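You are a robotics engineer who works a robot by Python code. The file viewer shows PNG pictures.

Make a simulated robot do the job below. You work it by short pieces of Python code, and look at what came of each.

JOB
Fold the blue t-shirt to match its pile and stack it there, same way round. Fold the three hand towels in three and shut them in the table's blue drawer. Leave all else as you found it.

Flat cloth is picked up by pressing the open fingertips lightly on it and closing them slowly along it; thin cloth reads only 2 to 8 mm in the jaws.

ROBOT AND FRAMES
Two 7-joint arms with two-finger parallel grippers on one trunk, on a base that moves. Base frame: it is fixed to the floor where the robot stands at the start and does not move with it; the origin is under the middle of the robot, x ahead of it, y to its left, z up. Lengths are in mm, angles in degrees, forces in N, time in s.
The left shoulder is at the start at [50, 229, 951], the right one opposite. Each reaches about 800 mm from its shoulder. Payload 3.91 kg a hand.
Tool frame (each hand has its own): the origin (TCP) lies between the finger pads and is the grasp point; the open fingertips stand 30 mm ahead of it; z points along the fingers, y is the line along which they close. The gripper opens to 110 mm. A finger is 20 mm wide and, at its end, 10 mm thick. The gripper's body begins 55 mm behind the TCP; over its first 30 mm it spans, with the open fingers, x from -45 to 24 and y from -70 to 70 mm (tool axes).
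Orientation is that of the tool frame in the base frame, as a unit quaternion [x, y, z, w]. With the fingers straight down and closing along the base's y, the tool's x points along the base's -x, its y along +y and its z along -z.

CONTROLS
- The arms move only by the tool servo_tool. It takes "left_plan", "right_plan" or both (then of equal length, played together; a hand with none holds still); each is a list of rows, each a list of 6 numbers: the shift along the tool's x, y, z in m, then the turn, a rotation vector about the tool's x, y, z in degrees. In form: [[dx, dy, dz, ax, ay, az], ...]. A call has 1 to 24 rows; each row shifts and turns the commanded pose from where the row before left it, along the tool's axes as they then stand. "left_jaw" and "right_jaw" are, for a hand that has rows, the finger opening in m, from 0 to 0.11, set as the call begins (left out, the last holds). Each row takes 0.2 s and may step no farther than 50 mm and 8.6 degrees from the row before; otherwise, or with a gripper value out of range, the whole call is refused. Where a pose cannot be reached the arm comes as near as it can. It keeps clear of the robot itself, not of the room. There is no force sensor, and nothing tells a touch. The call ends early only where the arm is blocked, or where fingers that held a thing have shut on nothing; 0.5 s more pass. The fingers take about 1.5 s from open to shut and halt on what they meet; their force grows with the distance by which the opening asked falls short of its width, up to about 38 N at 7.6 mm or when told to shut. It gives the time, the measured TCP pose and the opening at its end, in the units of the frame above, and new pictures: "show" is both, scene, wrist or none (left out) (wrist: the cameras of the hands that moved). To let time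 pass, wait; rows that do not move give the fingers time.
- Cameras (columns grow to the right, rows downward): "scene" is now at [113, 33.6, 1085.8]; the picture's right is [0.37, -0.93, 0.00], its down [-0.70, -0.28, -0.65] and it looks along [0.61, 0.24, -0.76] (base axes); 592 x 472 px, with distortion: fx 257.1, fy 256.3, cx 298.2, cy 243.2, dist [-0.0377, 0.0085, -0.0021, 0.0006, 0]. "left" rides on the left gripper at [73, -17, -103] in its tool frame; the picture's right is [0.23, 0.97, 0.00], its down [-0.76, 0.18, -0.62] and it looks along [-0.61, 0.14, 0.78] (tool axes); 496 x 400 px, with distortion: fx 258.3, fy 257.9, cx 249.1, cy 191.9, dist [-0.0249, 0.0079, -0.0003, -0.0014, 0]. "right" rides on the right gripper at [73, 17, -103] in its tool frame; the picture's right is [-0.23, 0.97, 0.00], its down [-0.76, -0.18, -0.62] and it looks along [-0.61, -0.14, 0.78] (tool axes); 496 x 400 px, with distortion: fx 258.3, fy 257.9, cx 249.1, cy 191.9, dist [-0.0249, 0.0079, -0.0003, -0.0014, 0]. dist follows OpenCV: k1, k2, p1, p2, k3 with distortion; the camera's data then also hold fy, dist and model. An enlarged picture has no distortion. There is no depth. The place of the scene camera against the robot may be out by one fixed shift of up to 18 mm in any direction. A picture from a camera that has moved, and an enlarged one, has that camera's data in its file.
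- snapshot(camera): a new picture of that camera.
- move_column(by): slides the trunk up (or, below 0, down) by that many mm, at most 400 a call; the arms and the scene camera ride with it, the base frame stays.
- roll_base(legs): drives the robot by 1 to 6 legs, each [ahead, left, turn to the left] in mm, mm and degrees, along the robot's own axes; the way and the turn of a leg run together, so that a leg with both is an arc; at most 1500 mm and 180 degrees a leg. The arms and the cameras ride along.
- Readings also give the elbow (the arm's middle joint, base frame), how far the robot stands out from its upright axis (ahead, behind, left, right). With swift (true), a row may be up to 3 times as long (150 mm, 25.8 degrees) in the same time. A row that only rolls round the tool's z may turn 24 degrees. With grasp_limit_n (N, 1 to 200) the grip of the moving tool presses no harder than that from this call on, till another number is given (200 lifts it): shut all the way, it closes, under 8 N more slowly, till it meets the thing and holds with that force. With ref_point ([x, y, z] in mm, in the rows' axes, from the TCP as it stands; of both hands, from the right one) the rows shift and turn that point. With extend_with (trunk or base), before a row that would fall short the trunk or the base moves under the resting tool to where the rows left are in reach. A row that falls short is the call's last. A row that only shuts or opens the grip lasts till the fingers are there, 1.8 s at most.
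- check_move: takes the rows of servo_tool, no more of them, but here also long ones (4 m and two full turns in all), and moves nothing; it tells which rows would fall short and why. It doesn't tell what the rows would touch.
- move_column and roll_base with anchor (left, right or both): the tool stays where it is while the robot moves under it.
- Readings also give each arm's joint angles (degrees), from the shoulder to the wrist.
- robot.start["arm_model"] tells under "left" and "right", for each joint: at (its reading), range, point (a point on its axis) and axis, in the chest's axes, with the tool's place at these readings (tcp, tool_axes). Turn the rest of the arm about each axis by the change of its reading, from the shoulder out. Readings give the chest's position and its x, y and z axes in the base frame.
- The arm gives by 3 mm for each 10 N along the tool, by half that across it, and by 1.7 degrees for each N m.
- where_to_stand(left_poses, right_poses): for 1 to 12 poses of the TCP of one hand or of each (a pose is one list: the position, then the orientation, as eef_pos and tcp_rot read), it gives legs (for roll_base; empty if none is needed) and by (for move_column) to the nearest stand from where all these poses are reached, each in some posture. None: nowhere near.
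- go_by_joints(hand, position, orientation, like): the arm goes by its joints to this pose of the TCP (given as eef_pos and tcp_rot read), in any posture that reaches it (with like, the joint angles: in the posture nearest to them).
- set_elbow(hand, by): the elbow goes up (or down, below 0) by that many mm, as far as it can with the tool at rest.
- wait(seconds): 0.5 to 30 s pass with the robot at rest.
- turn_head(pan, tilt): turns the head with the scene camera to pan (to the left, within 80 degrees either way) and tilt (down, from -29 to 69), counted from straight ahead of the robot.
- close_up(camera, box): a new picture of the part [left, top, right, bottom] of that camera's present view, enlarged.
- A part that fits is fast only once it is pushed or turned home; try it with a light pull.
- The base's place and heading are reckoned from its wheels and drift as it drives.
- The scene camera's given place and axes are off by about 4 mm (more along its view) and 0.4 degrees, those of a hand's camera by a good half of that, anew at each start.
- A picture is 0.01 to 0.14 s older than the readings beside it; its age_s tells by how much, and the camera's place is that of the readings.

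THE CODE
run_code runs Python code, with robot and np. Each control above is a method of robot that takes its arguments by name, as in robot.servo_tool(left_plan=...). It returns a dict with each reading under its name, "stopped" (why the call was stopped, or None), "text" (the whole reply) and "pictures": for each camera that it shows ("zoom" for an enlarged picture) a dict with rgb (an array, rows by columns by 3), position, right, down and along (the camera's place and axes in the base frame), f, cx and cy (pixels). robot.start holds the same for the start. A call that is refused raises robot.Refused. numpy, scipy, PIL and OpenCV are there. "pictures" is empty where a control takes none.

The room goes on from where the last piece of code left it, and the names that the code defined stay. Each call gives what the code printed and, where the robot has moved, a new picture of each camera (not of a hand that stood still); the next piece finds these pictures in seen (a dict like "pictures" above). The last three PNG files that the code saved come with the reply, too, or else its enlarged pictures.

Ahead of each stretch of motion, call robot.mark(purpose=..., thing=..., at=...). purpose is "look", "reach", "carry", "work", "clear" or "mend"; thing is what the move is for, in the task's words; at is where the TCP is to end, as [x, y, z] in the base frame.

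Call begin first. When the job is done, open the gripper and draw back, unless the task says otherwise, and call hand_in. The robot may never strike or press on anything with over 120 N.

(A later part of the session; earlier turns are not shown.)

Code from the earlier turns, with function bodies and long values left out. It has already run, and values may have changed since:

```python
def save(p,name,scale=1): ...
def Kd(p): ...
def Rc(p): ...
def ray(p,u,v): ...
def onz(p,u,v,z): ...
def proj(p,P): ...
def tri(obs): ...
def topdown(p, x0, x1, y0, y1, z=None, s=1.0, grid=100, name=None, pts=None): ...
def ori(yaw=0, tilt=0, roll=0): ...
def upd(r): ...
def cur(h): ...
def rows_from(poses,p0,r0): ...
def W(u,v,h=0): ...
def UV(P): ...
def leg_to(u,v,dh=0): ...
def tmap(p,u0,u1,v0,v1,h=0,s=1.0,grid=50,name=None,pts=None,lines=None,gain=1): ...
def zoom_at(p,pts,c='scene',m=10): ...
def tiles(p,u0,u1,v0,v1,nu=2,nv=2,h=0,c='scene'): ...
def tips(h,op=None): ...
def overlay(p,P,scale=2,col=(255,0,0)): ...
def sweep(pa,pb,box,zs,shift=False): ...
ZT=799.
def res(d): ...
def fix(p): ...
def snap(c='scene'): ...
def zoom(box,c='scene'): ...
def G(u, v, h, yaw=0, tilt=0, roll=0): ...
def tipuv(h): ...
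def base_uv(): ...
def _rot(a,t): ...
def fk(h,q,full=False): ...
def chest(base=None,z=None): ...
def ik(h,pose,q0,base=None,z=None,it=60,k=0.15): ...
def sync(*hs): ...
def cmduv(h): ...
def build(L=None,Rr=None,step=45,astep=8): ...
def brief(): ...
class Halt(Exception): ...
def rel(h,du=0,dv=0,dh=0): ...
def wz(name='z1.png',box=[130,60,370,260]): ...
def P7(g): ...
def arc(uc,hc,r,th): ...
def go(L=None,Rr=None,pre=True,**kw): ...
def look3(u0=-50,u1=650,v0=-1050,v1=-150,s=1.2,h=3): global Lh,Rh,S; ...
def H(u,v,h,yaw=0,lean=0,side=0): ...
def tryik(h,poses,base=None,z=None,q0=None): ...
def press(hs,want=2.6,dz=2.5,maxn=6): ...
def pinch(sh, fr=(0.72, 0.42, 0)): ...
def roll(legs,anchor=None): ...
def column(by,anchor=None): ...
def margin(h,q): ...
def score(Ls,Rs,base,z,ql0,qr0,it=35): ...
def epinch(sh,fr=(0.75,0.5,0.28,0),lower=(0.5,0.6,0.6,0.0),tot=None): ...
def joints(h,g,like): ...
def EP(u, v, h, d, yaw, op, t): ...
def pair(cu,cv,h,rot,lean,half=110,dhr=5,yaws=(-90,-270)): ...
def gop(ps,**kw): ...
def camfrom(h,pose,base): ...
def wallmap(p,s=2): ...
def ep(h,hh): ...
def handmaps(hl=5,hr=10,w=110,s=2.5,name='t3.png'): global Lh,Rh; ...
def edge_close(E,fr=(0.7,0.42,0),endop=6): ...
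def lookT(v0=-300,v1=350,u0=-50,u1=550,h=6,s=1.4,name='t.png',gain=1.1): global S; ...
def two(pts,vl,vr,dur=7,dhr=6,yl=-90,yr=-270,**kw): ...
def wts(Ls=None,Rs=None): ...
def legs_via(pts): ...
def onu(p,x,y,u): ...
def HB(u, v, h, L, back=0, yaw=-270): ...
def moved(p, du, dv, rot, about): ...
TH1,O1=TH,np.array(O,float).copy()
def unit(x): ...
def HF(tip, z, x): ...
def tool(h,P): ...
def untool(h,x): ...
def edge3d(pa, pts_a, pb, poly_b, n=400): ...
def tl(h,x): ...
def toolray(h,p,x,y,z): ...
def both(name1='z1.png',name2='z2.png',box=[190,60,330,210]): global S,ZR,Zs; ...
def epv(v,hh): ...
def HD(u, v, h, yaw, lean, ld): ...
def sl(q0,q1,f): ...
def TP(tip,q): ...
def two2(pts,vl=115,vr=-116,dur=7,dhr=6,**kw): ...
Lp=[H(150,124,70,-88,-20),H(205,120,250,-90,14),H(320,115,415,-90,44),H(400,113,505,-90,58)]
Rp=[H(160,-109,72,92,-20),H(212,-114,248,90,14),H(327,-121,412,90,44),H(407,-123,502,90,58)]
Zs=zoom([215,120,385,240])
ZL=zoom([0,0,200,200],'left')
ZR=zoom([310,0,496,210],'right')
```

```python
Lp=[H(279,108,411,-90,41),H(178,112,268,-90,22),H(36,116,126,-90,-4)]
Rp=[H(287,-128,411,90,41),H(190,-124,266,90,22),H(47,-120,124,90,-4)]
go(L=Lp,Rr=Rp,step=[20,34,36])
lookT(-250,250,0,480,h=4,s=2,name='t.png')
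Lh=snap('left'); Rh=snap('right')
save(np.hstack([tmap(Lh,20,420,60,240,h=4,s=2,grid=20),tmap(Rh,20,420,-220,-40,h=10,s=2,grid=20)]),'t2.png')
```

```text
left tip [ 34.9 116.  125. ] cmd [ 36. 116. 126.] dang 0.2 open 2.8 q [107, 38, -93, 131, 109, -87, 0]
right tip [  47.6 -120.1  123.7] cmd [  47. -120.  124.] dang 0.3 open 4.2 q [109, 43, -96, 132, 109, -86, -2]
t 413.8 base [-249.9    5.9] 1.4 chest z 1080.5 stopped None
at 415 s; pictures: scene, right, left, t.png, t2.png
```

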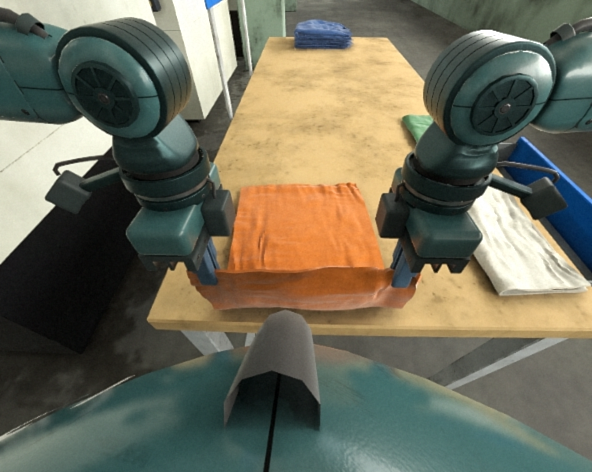

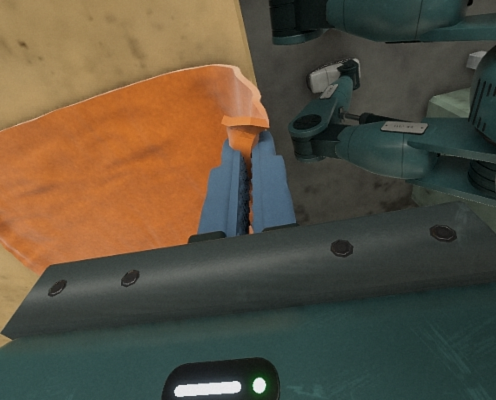

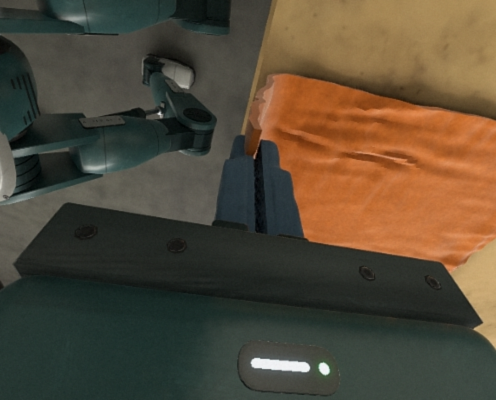

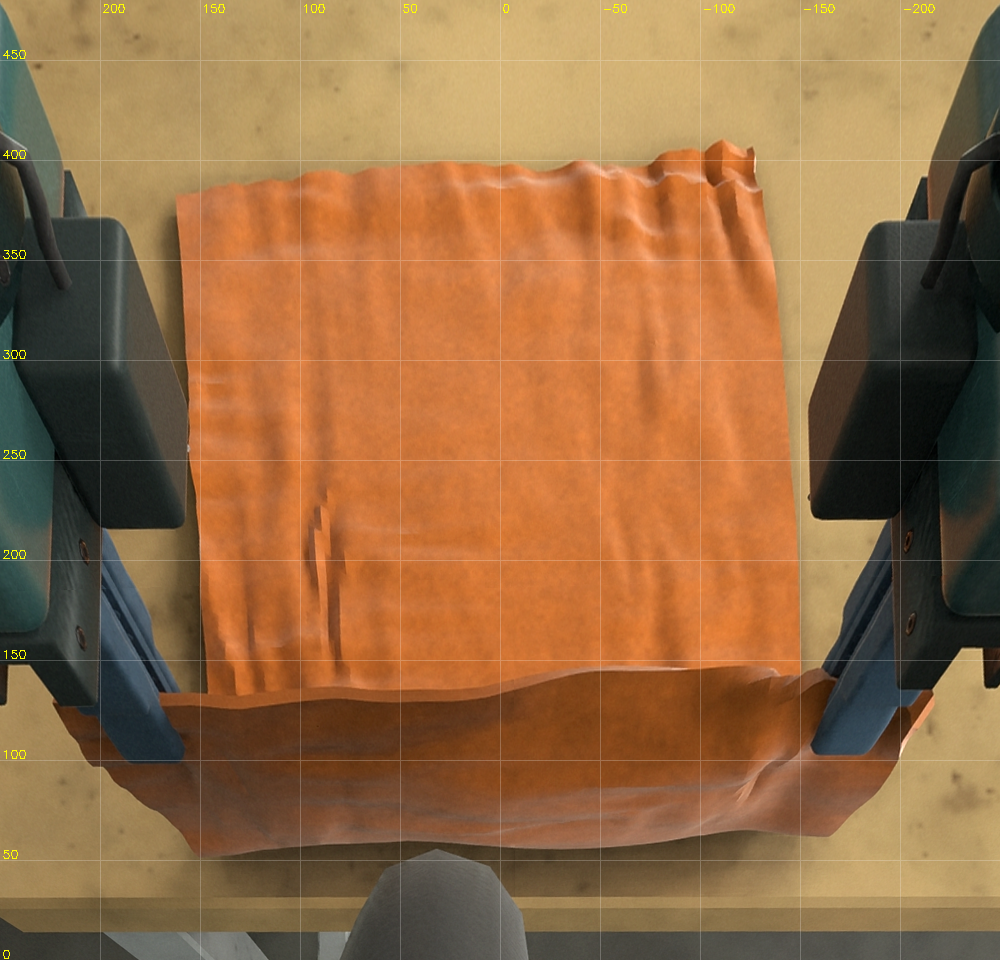

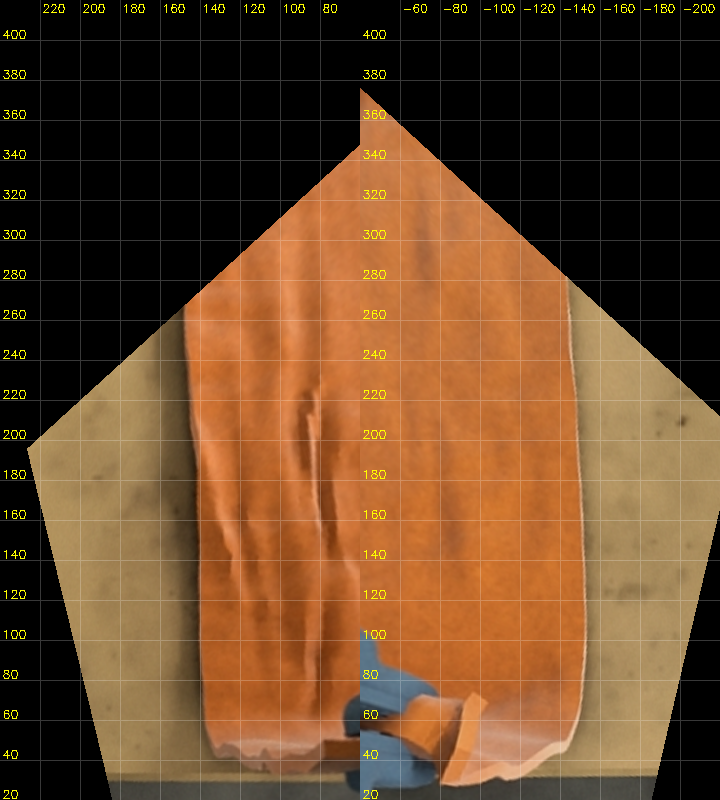

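```python
robot.mark(purpose='work',thing="the orange hand towel (fold the near third)",at=[float(x) for x in H(180,120,17,-87,-32)[0]])
Lp=[H(46,116,124,-89,-10),H(72,117,114,-88,-16),H(168,119,29,-87,-30),H(180,120,17,-87,-32)]
Rp=[H(66,-121,121,91,-10),H(92,-120,111,92,-16),H(183,-118,33,93,-30),H(194,-117,23,93,-32)]
go(L=Lp,Rr=Rp,step=[20,25,30,12])
lookT(-250,250,0,480,h=8,s=2,name='t.png'); handmaps(hl=8,hr=14,w=125,s=2.2)
```

```text
left tip [179.  119.6  16. ] cmd [180. 120.  17.] dang 0.2 open 2.8 q [87, 20, -101, 70, 116, -100, -39]
right tip [ 194.4 -116.4   23. ] cmd [ 194. -117.   23.] dang 0.3 open 4.2 q [89, 23, -103, 70, 117, -99, -46]
t 417.3 base [-250.     5.9] 1.4 chest z 1080.1 stopped None
at 417 s; pictures: scene, right, left, t.png, t3.png
```

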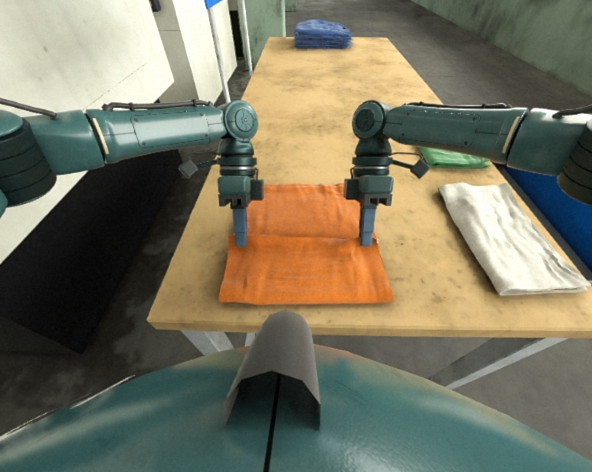

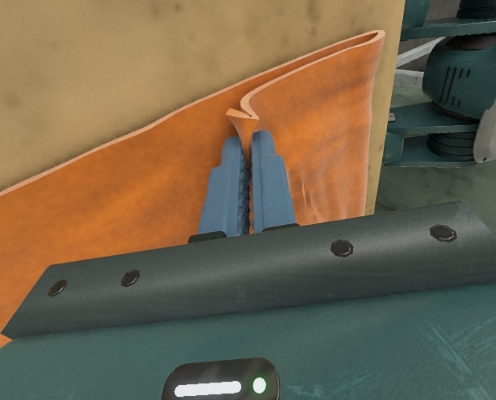

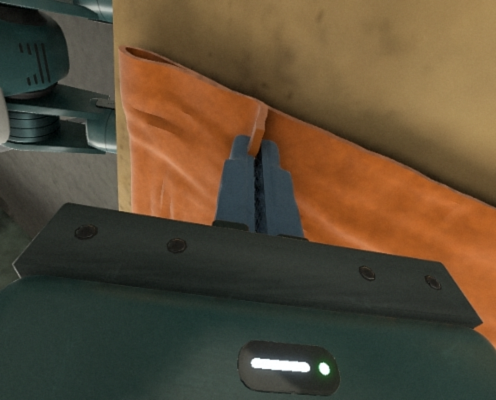

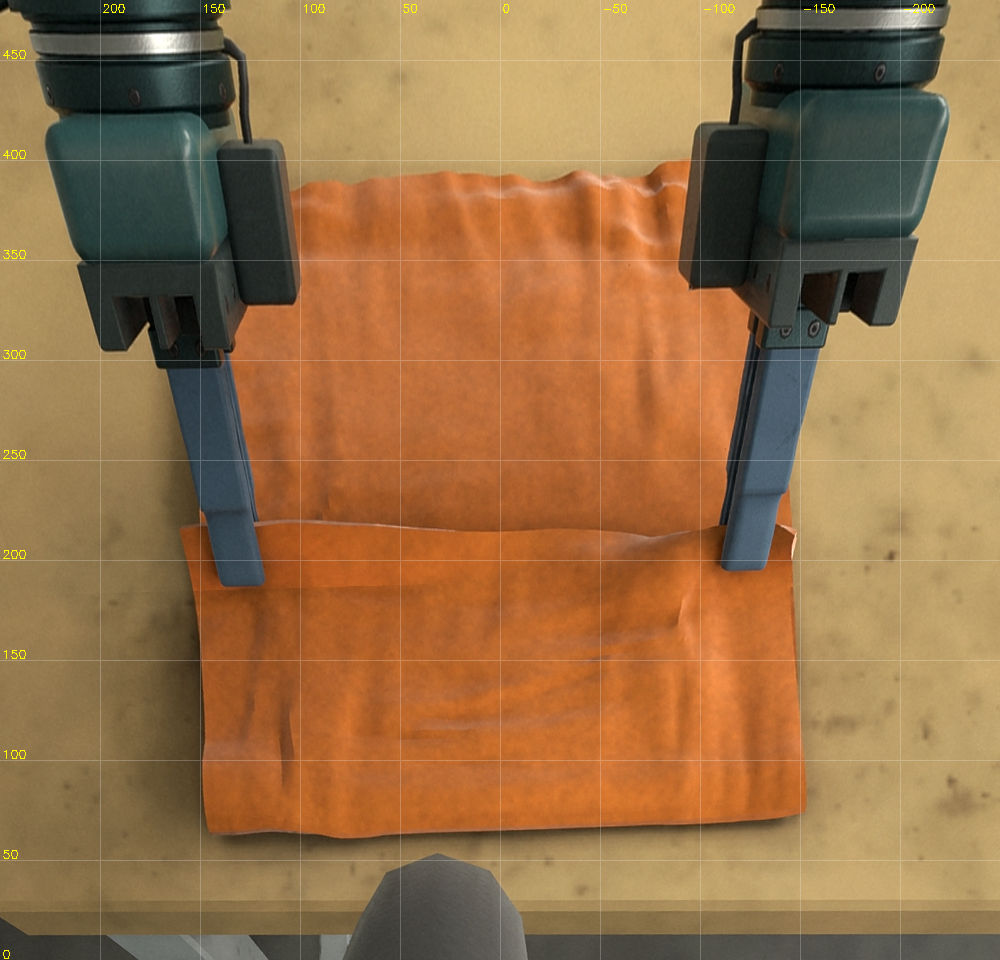

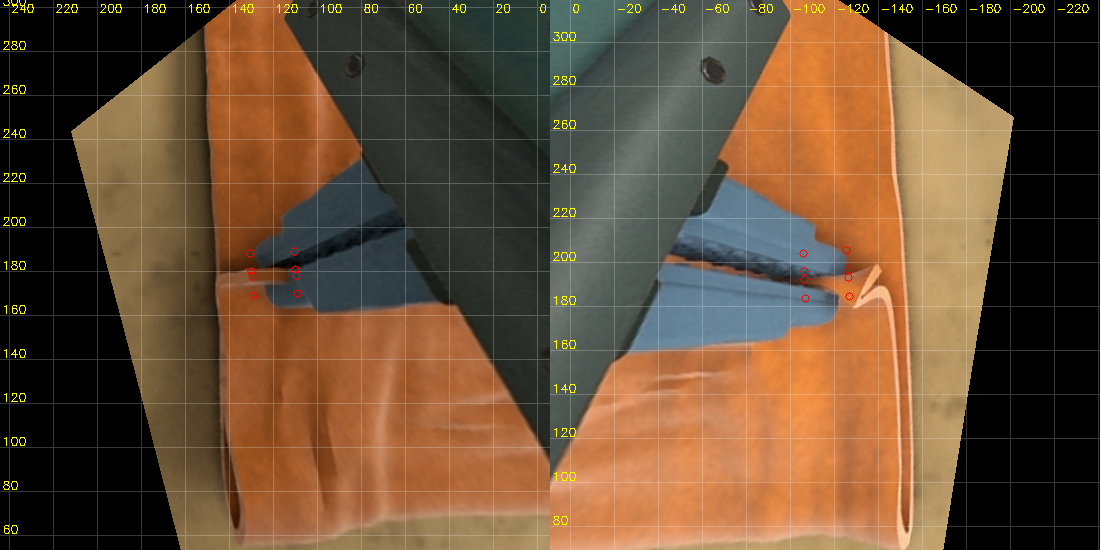

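```python
robot.mark(purpose='clear',thing="the orange hand towel's near third",at=[float(x) for x in H(235,121,16,-87,-4)[0]])
go(L=[H(183,120,19,-87,-24),H(186,120,18,-87,-16)],Rr=[H(197,-117,25,93,-24),H(200,-117,24,93,-16)],lj=28,rj=28,astep=4,quiet=True)
go(L=[H(235,122,16,-87,-4)],Rr=[H(249,-115,22,93,-4)],step=18,quiet=True)
E={'left':dict(u=343,v=130,d=(1,0.1),yaw=-85,op=43,t0=4,t1=11),'right':dict(u=358,v=-104,d=(1,0.07),yaw=94,op=49,t0=3.5,t1=8)}
robot.mark(purpose='reach',thing="the far corners of the orange hand towel",at=[float(x) for x in ep('left',0)[0]])
go(L=[H(285,126,42,-86,-3),ep('left',36)],Rr=[H(300,-110,48,93,-3),ep('right',42)],lj=43,rj=49)
handmaps(hl=3,hr=10,w=80,s=3.5); lookT(-250,250,0,480,h=8,s=2,name='t.png')
```

```text
left tip [362.4 131.1  32.8] cmd [364.3 132.1  34.5] dang 0.4 open 42.8 q [90, 5, -99, 34, 100, -88, -59]
right tip [ 383.3 -101.8   40.5] cmd [ 382.4 -102.3   40.5] dang 0.1 open 49.1 q [90, 0, -101, 21, 102, -89, -71]
t 422.1 base [-250.     5.9] 1.4 chest z 1080.9 stopped None
at 422 s; pictures: scene, right, left, t3.png, t.png
```

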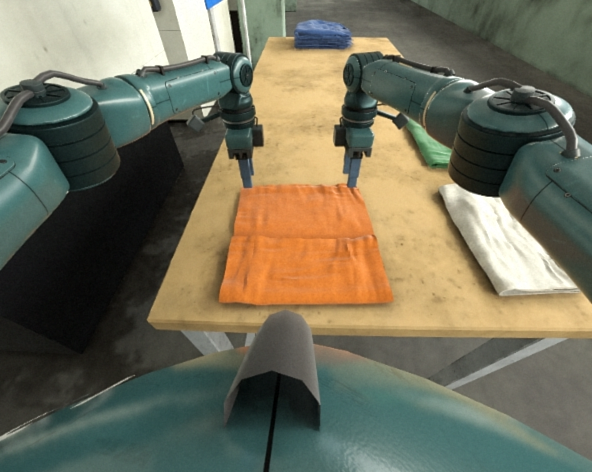

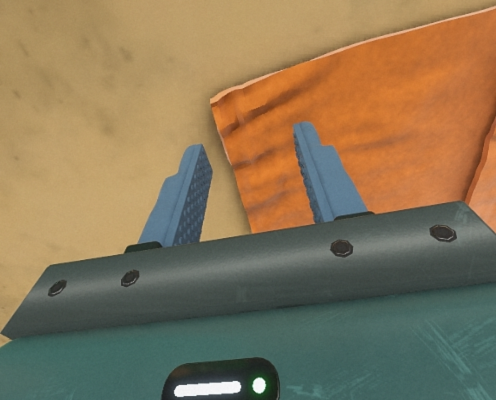

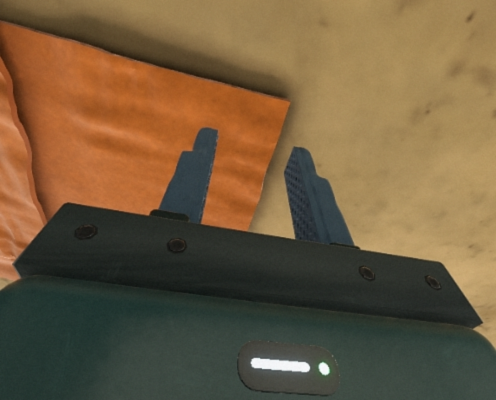

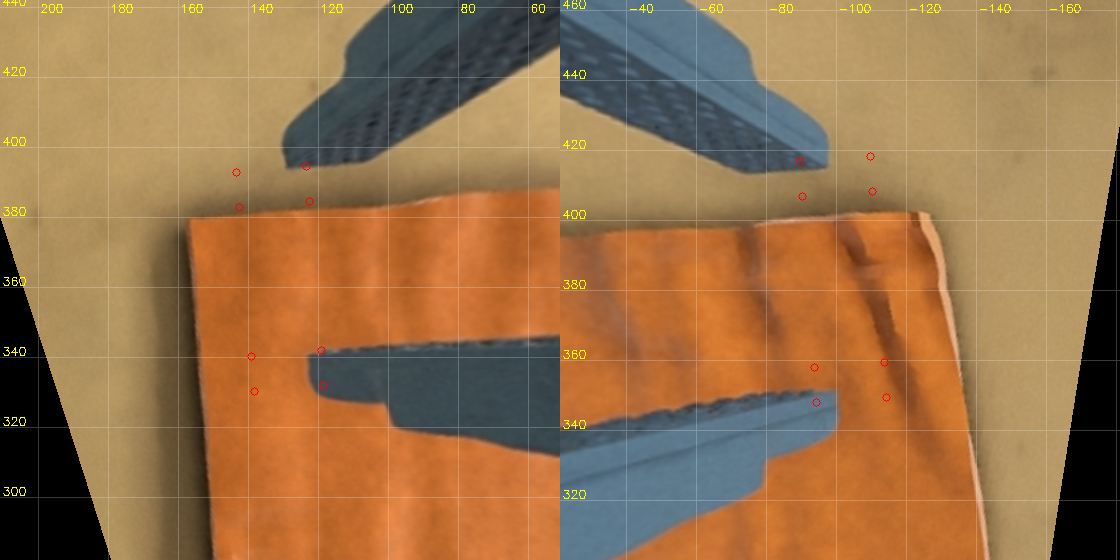

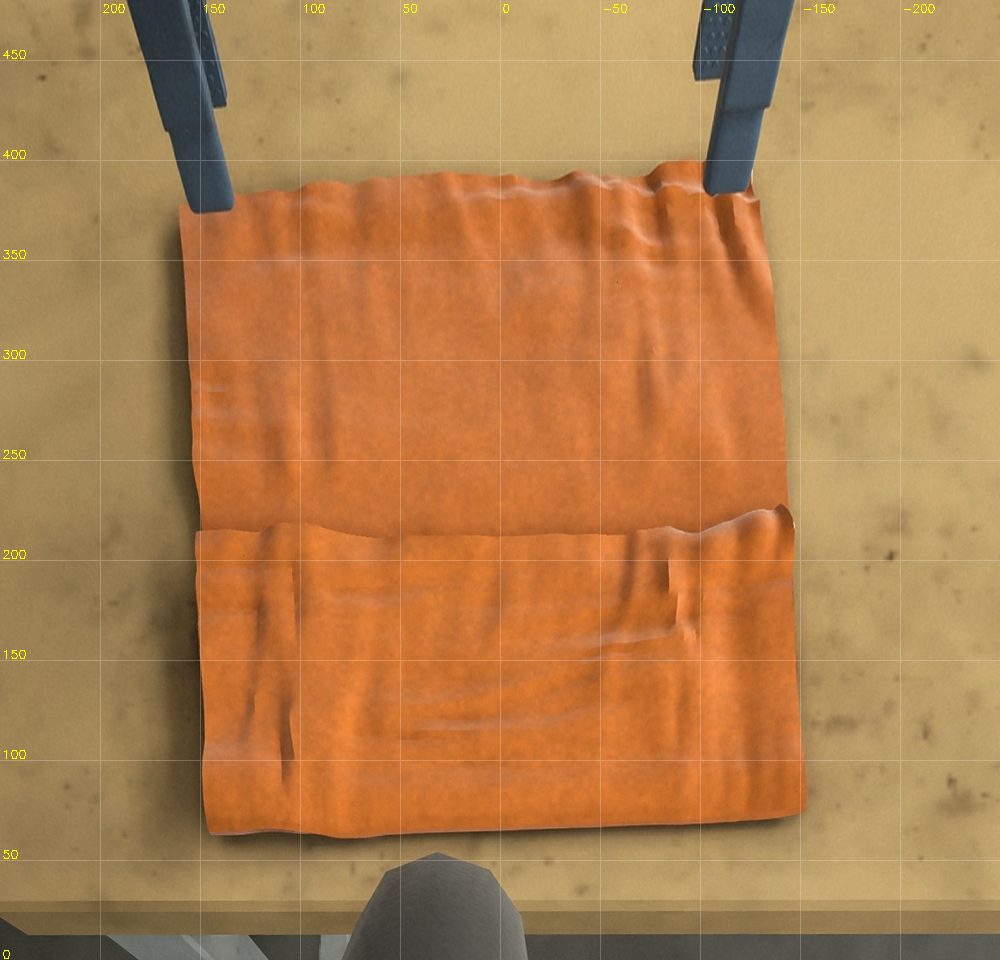

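```python
E['left'].update(u=347,v=129); E['right'].update(u=358.5,v=-106,t0=3,t1=7)
go(L=[ep('left',14),ep('left',0)],Rr=[ep('right',20),ep('right',6.5)],step=[24,8],quiet=True)
press(['left','right'],want=3)
edge_close(E)
wz('z1.png',[160,50,340,230])
```

```text
{'left': (np.float64(-1.4), np.float64(-1.5)), 'right': (np.float64(8.2), np.float64(5.2))}
{'left': (np.float64(-1.9), np.float64(-4.0)), 'right': (np.float64(8.1), np.float64(5.2))}
{'left': (np.float64(-2.1), np.float64(-5.2)), 'right': (np.float64(8.1), np.float64(5.2))}
left tip [348.9 128.7  -1.9] cmd [349.9 129.3  -4.3] dang 0.8 open 4.9 q [86, -3, -106, 16, 108, -92, -68]
right tip [ 362.4 -105.5    9.2] cmd [ 361.5 -105.8    6.1] dang 0.2 open 4.6 q [89, 3, -106, 29, 106, -88, -68]
t 426.3 base [-250.     5.9] 1.4 chest z 1074.8 stopped None
at 426 s; pictures: scene, right, left, z1.png
```

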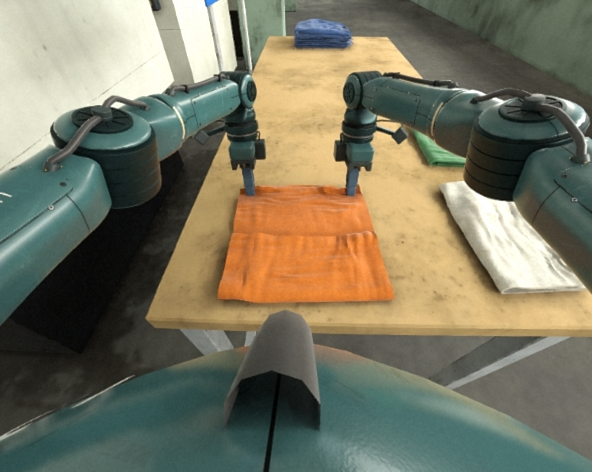

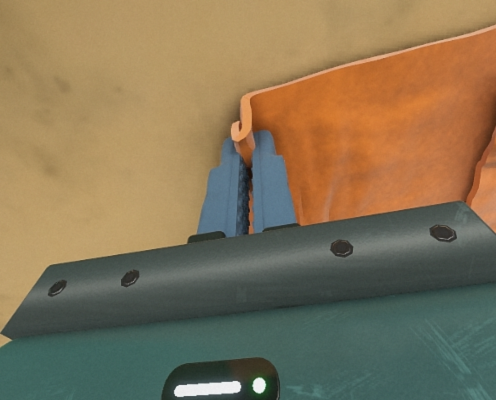

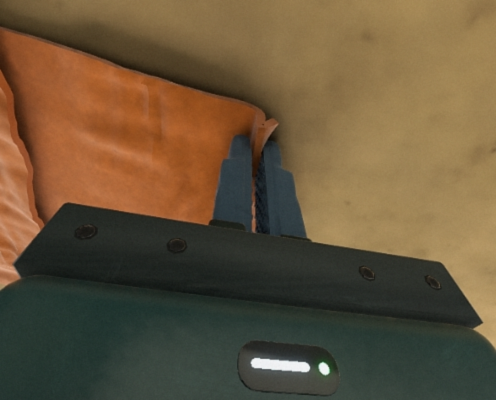

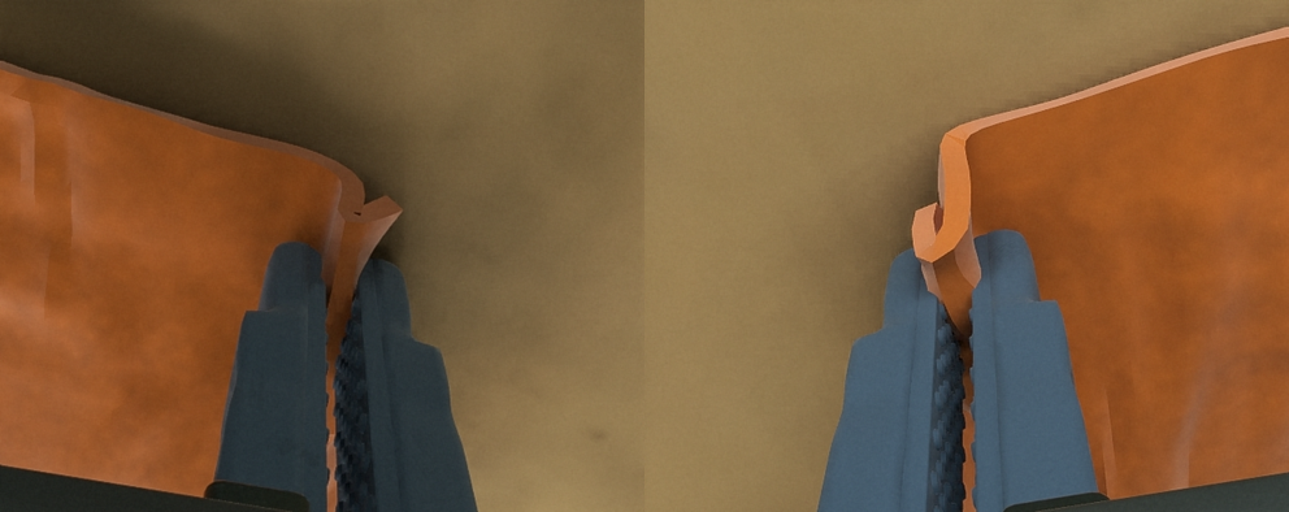

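```python
robot.mark(purpose='work',thing="the orange hand towel (fold the far third)",at=[float(x) for x in H(90,118,22,-88,29)[0]])
Lp=[H(326,128,16,-85,-6),H(221,123,108,-87,8),H(196,122,108,-87,14),H(106,119,32,-88,28),H(90,118,22,-88,29)]
Rp=[H(340,-107,24,94,-5),H(238,-116,112,93,8),H(214,-118,112,93,14),H(128,-123,38,92,28),H(112,-124,28,92,29)]
go(L=Lp,Rr=Rp,step=[16,36,25,30,12])
lookT(-250,250,0,480,h=12,s=2,name='t.png'); handmaps(hl=10,hr=18,w=125,s=2.2)
```

```text
left tip [ 88.3 118.1  18.3] cmd [ 90. 118.  22.] dang 0.5 open 4.2 q [102, 31, -120, 143, 49, -80, 30]
right tip [ 113.2 -124.    27.7] cmd [ 112. -124.   28.] dang 0.2 open 4.3 q [103, 38, -120, 142, 51, -78, 20]
t 430.6 base [-249.9    5.9] 1.4 chest z 1082.0 stopped None
at 431 s; pictures: scene, right, left, t.png, t3.png
```

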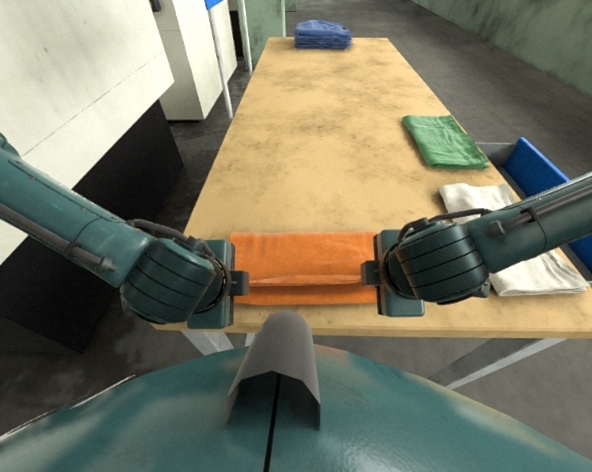

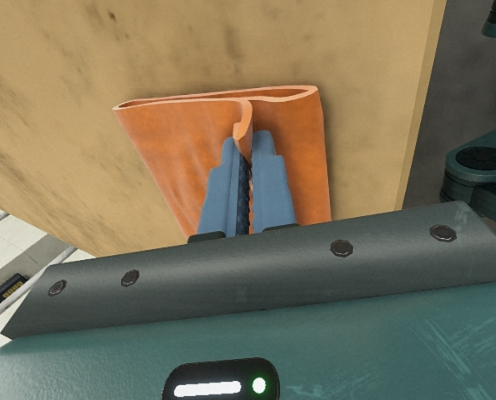

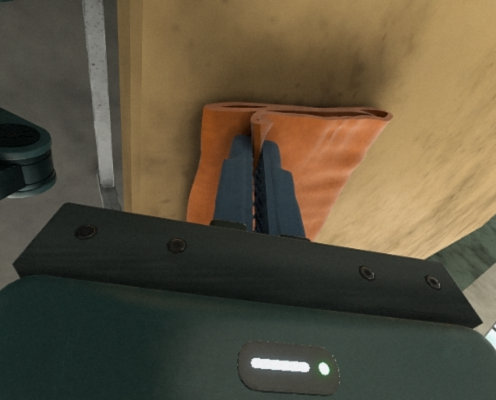

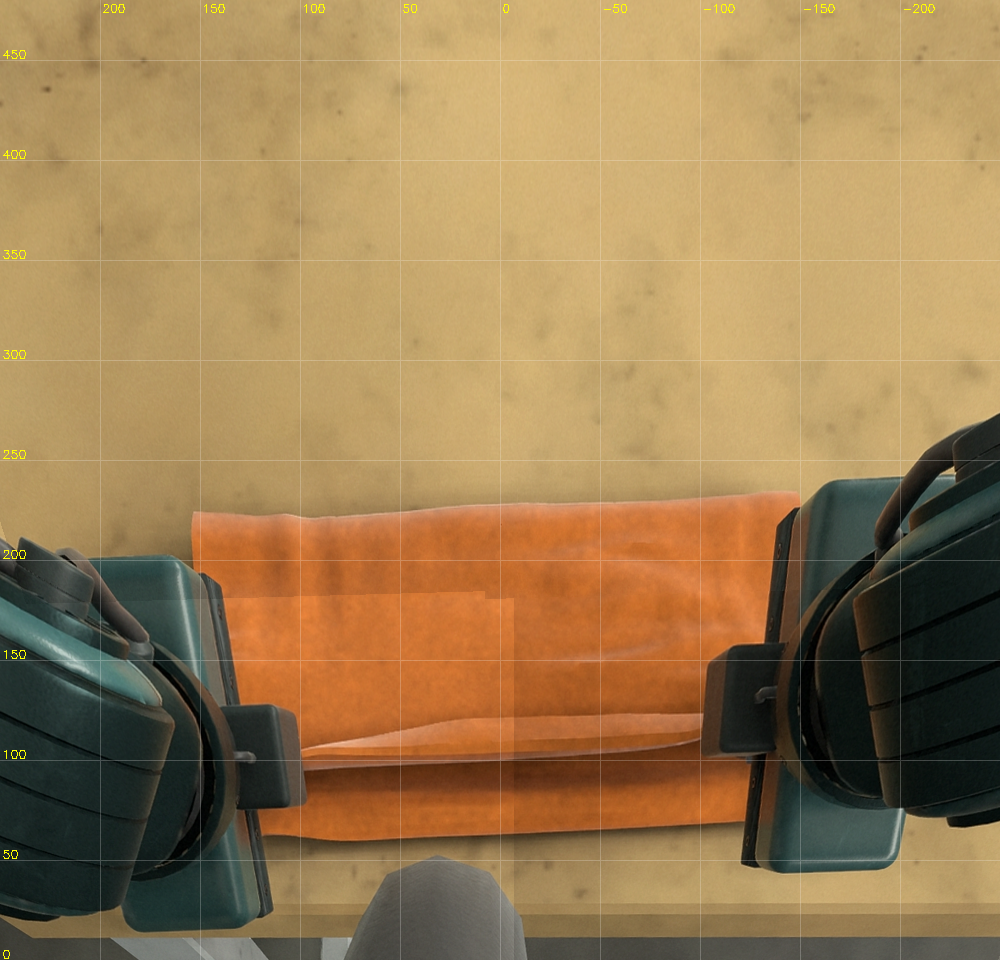

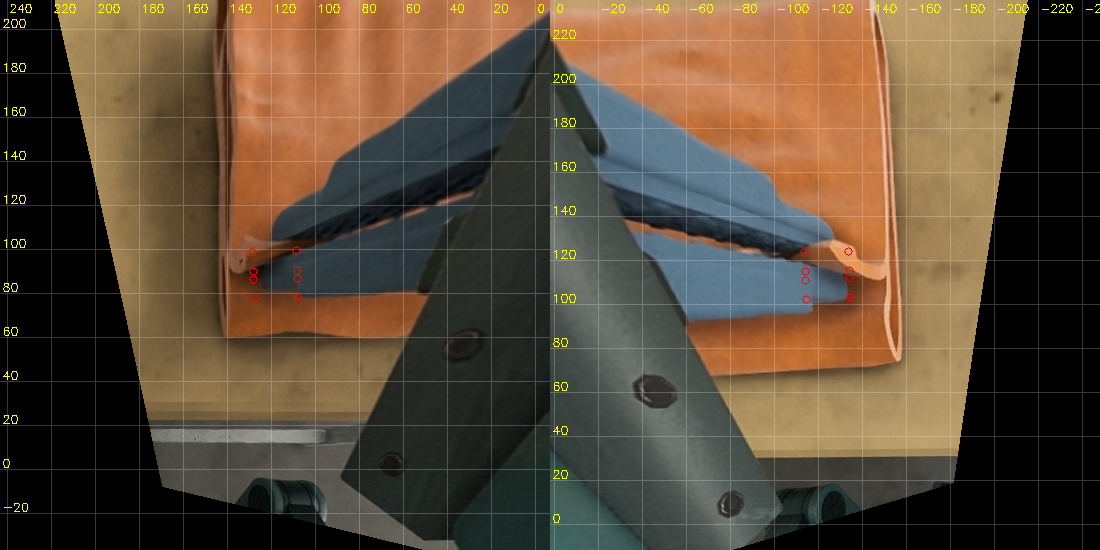

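```python
robot.mark(purpose='clear',thing="the orange hand towel's far third",at=[float(x) for x in H(40,117,21,-88,0)[0]])
go(L=[H(87,118,25,-88,22),H(84,118,23,-88,14)],Rr=[H(109,-124,31,92,22),H(106,-124,30,92,14)],lj=28,rj=28,astep=4,quiet=True)
go(L=[H(42,117,20,-88,-2)],Rr=[H(62,-125,27,92,0)],step=18,quiet=True)
E={'left':dict(u=137,v=110,d=(-0.04,1),yaw=-178,op=44,t0=10,t1=15),'right':dict(u=152,v=-115,d=(0.04,-1),yaw=182,op=44,t0=10,t1=15)}
robot.mark(purpose='reach',thing="the ends of the folded orange hand towel",at=[float(x) for x in ep('left',6)[0]])
go(L=[H(52,122,55,-105,-3),ep('left',55)],Rr=[H(68,-130,61,109,-3),ep('right',62)],lj=44,rj=44)
handmaps(hl=8,hr=15,w=110,s=2.5); lookT(-250,250,0,380,h=10,s=2,name='t.png')
```

```text
left tip [134.2 132.3  47.5] cmd [136.1 131.6  51.2] dang 0.6 open 44.2 q [102, 45, -107, 119, 96, -68, -108]
right tip [ 154.1 -137.2   57.7] cmd [ 152.9 -136.6   58.2] dang 0.3 open 44.4 q [102, 49, -106, 116, 98, -72, -115]
t 436.1 base [-250.     5.9] 1.4 chest z 1080.8 stopped None
at 436 s; pictures: scene, right, left, t3.png, t.png
```

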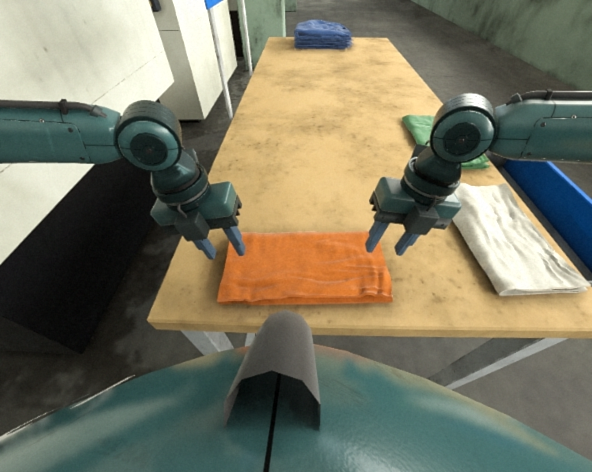

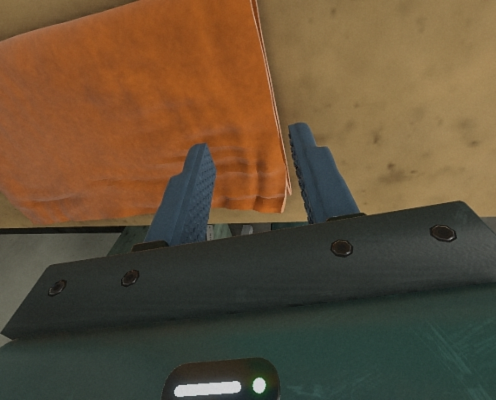

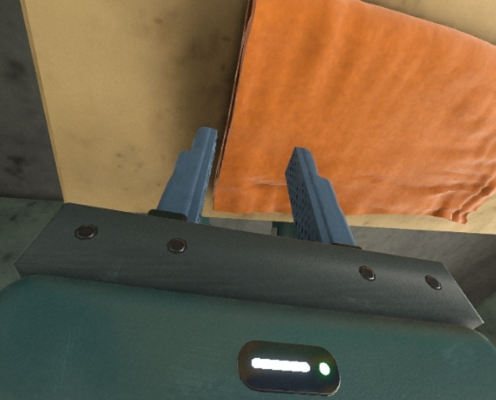

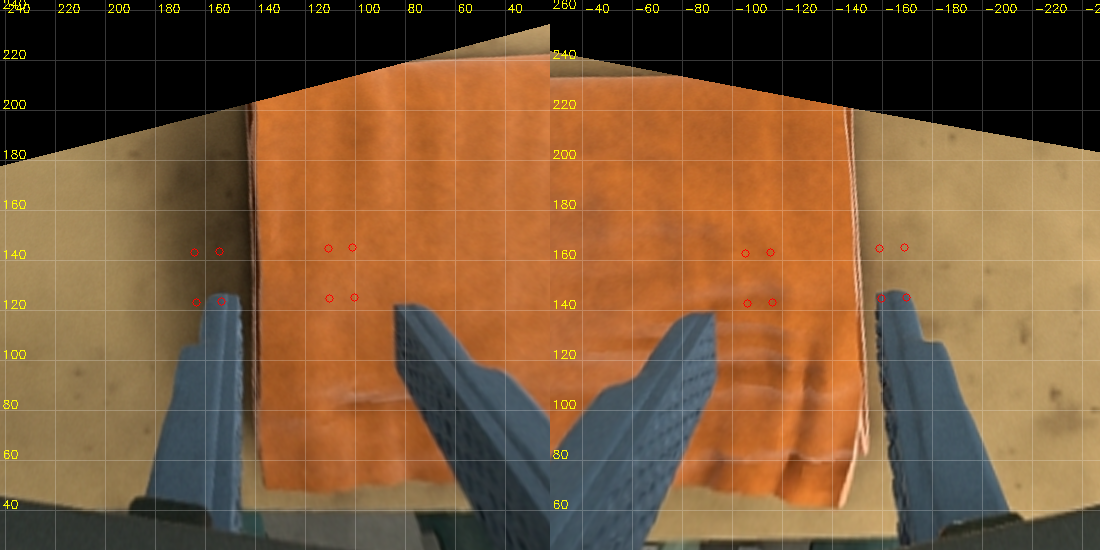

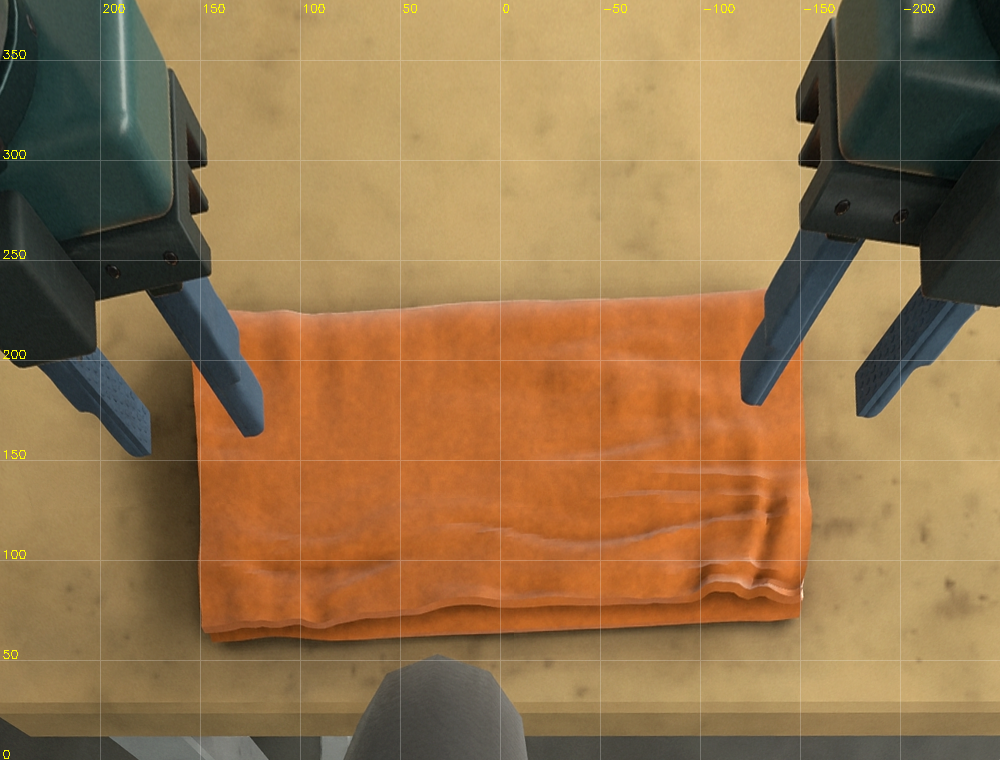

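```python
E['left'].update(v=108,u=138); E['right'].update(v=-117,u=151)
go(L=[ep('left',22),ep('left',9)],Rr=[ep('right',28),ep('right',14.5)],step=[34,8],quiet=True)
press(['left','right'],want=3)
wz('z1.png',[150,50,350,240])
edge_close(E,endop=12)
wz('z2.png',[150,50,350,240])
```

```text
{'left': (np.float64(4.1), np.float64(5.2)), 'right': (np.float64(11.7), np.float64(10.7))}
{'left': (np.float64(4.0), np.float64(2.7)), 'right': (np.float64(11.1), np.float64(8.2))}
{'left': (np.float64(3.9), np.float64(0.7)), 'right': (np.float64(11.0), np.float64(8.2))}
left tip [137.3 114.2   4.7] cmd [137.8 113.8   2.9] dang 1.1 open 10.9 q [96, 44, -110, 117, 91, -59, -109]
right tip [ 153.3 -123.2   13.6] cmd [ 151.2 -122.8   10.4] dang 0.3 open 7.6 q [96, 49, -108, 116, 94, -63, -117]
t 441.2 base [-249.9    5.9] 1.4 chest z 1078.4 stopped None
at 441 s; pictures: scene, right, left, z1.png, z2.png
```

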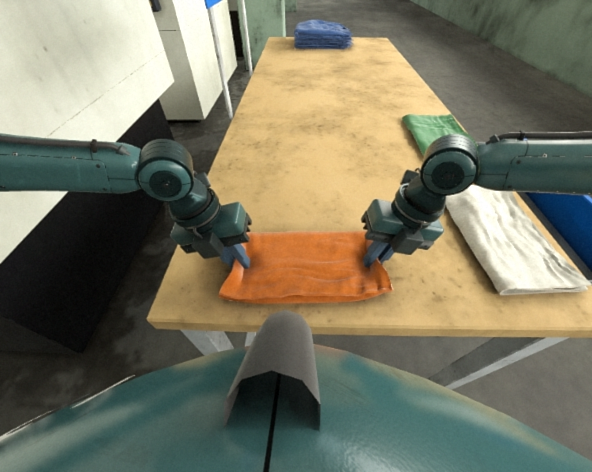

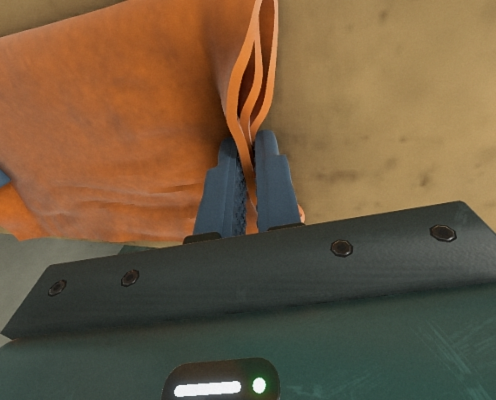

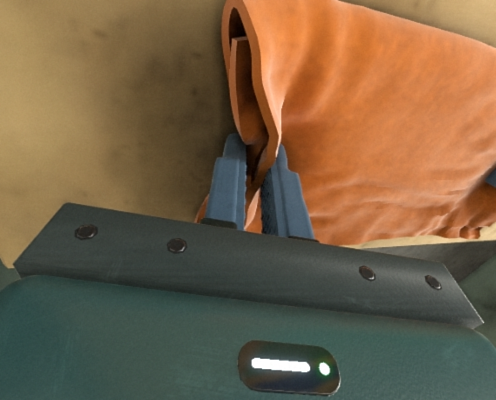

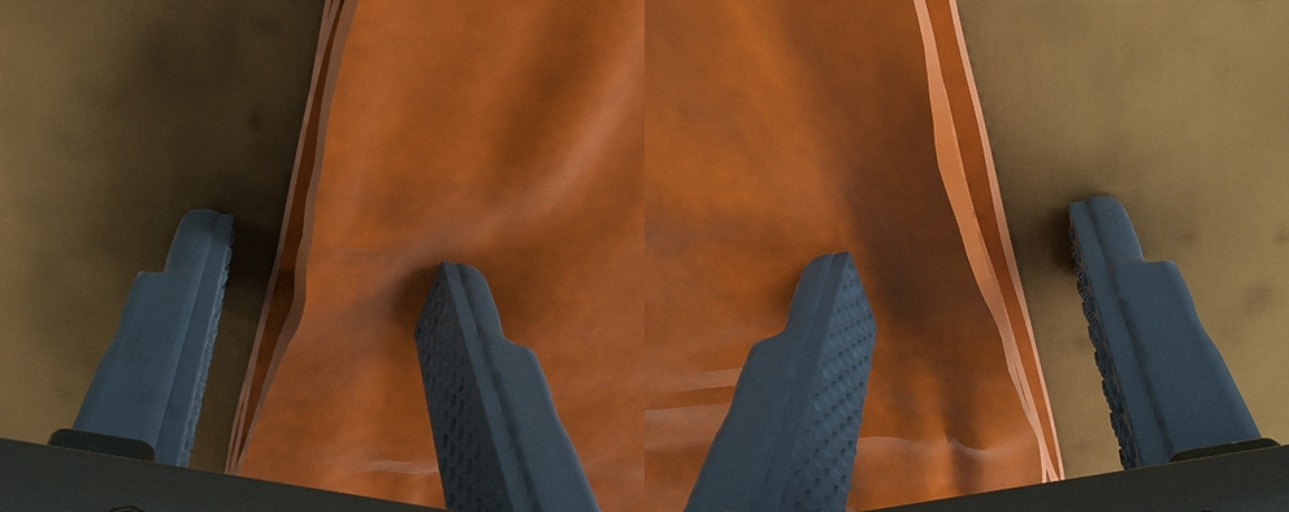

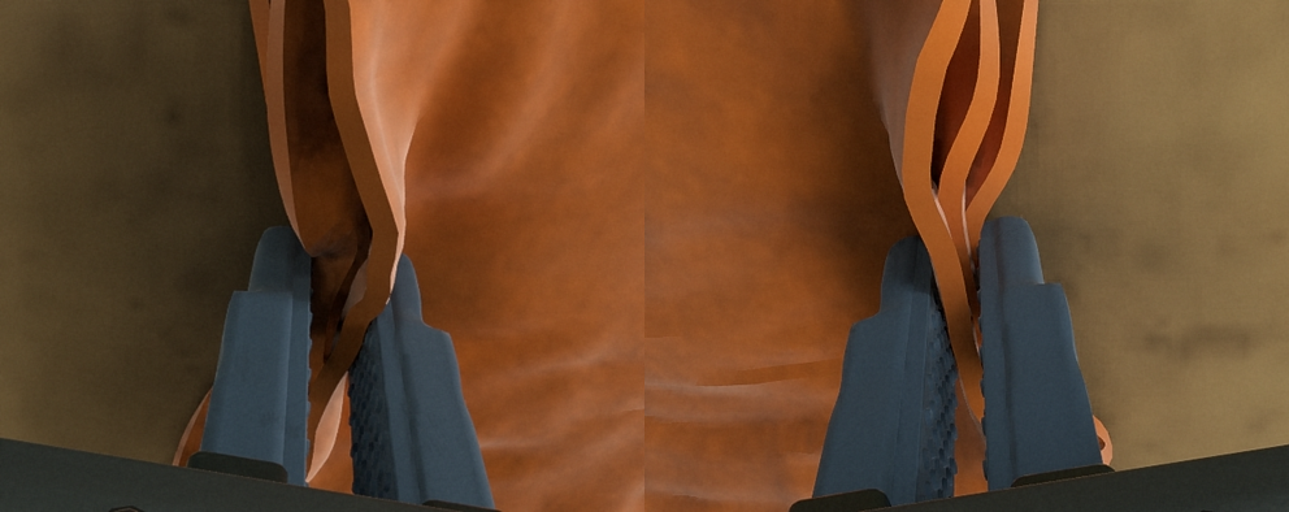

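```python
robot.mark(purpose='carry',thing="the folded orange hand towel",at=[float(x) for x in EP(138,108,140,(-0.04,1),-178,11,15)[0]])
go(L=[rel('left',0,0,40)],Rr=[rel('right',0,0,40)],step=20,quiet=True)
r=column(100); brief()
S=snap(); Zs=zoom_at(S,[(40,-190,60),(40,190,60),(250,190,160),(250,-190,160)],m=2); save(Zs,'z2.png',2)
```

```text
left tip [136.6 114.  138.3] cmd [136.6 114.  138.3] dang 0.0 open 10.6 q [100, 44, -107, 118, 96, -63, -109]
right tip [ 152.3 -122.6  149.2] cmd [ 152.3 -122.6  149.2] dang 0.0 open 6.9 q [100, 50, -105, 117, 99, -67, -116]
t 444.1 base [-249.9    5.9] 1.4 chest z 1180.8 stopped None
at 444 s; pictures: scene, right, left, z2.png
```

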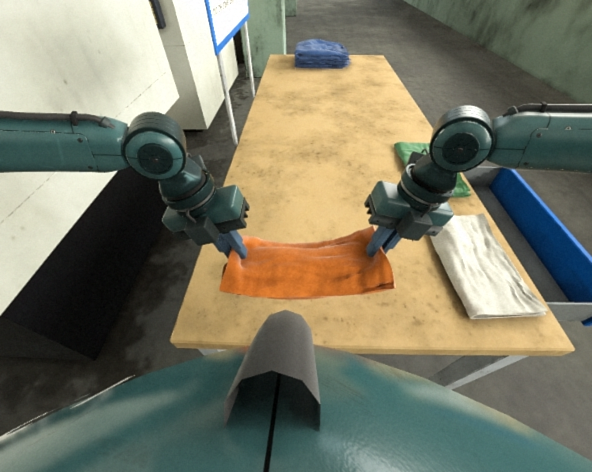

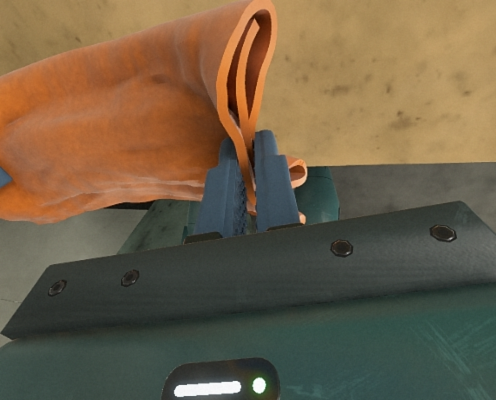

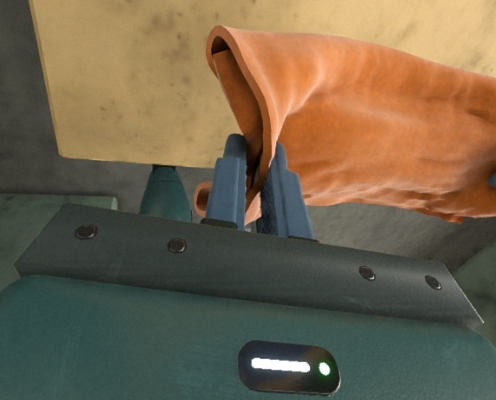

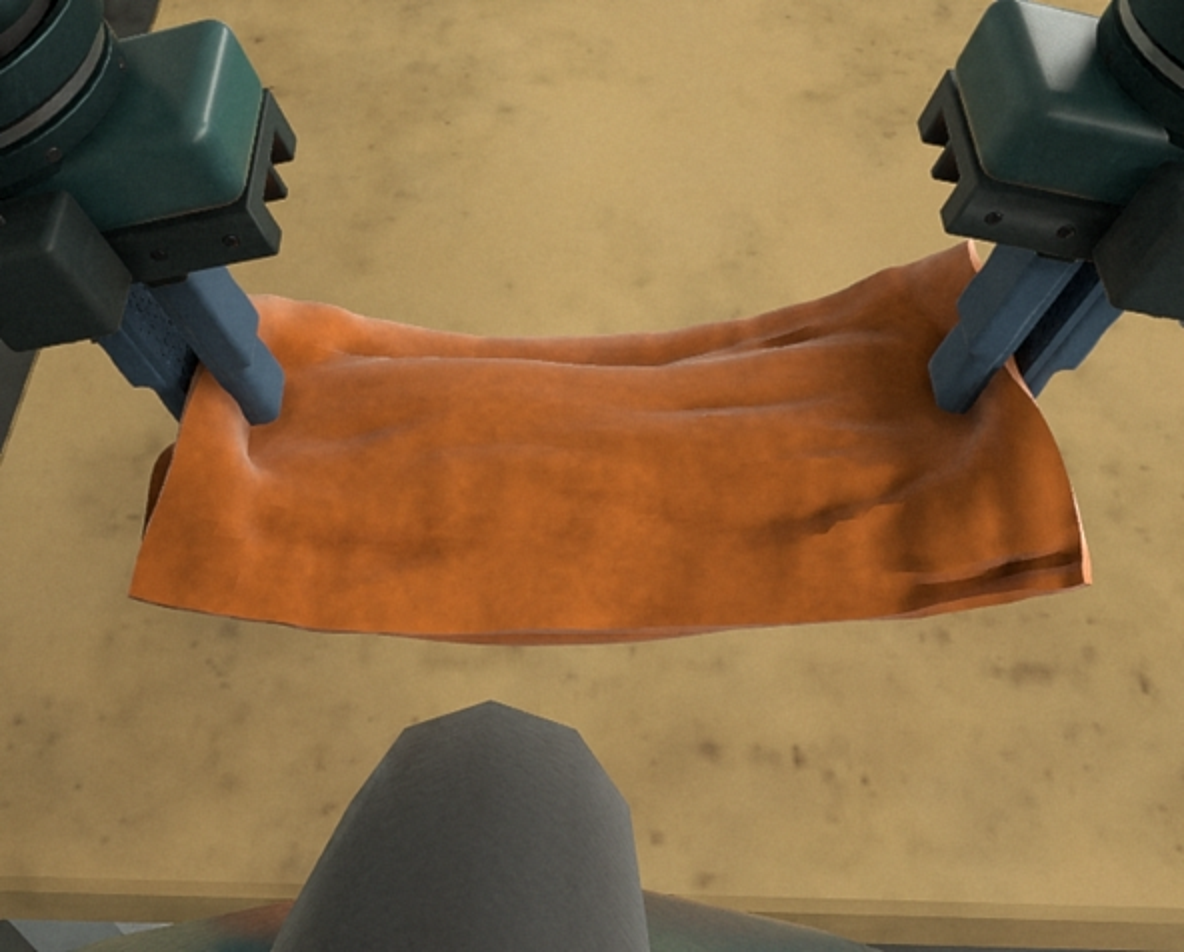

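```python
TH,O=TH1,O1
print(base_uv())
robot.mark(purpose='carry',thing="the folded orange hand towel, to the blue drawer",at=[float(x) for x in W(-100,320,-140)])
legs=legs_via([(40,990,-88),(-540,400,0)]); print(legs)
r=roll(legs); brief()
S=snap(); save(S,'s.png',2)
```

```text
(array([605.9, 907.1]), -88.6)
[[-99.60500505285485, -563.2236087263834, 0.5999999999999943], [-8.14603818818389, -914.593839046001, 88.0]]
left tip [-188.8  470.8  139.1] cmd [-188.8  470.8  139.1] dang 0.0 open 9.1 q [100, 44, -107, 118, 96, -63, -109]
right tip [-192.4  233.7  149.8] cmd [-192.4  233.7  149.8] dang 0.0 open 6.9 q [100, 50, -105, 117, 99, -67, -116]
t 457.9 base [-584.2  391.1] -3.1 chest z 1180.7 stopped None
at 458 s; pictures: scene, right, left, s.png
```

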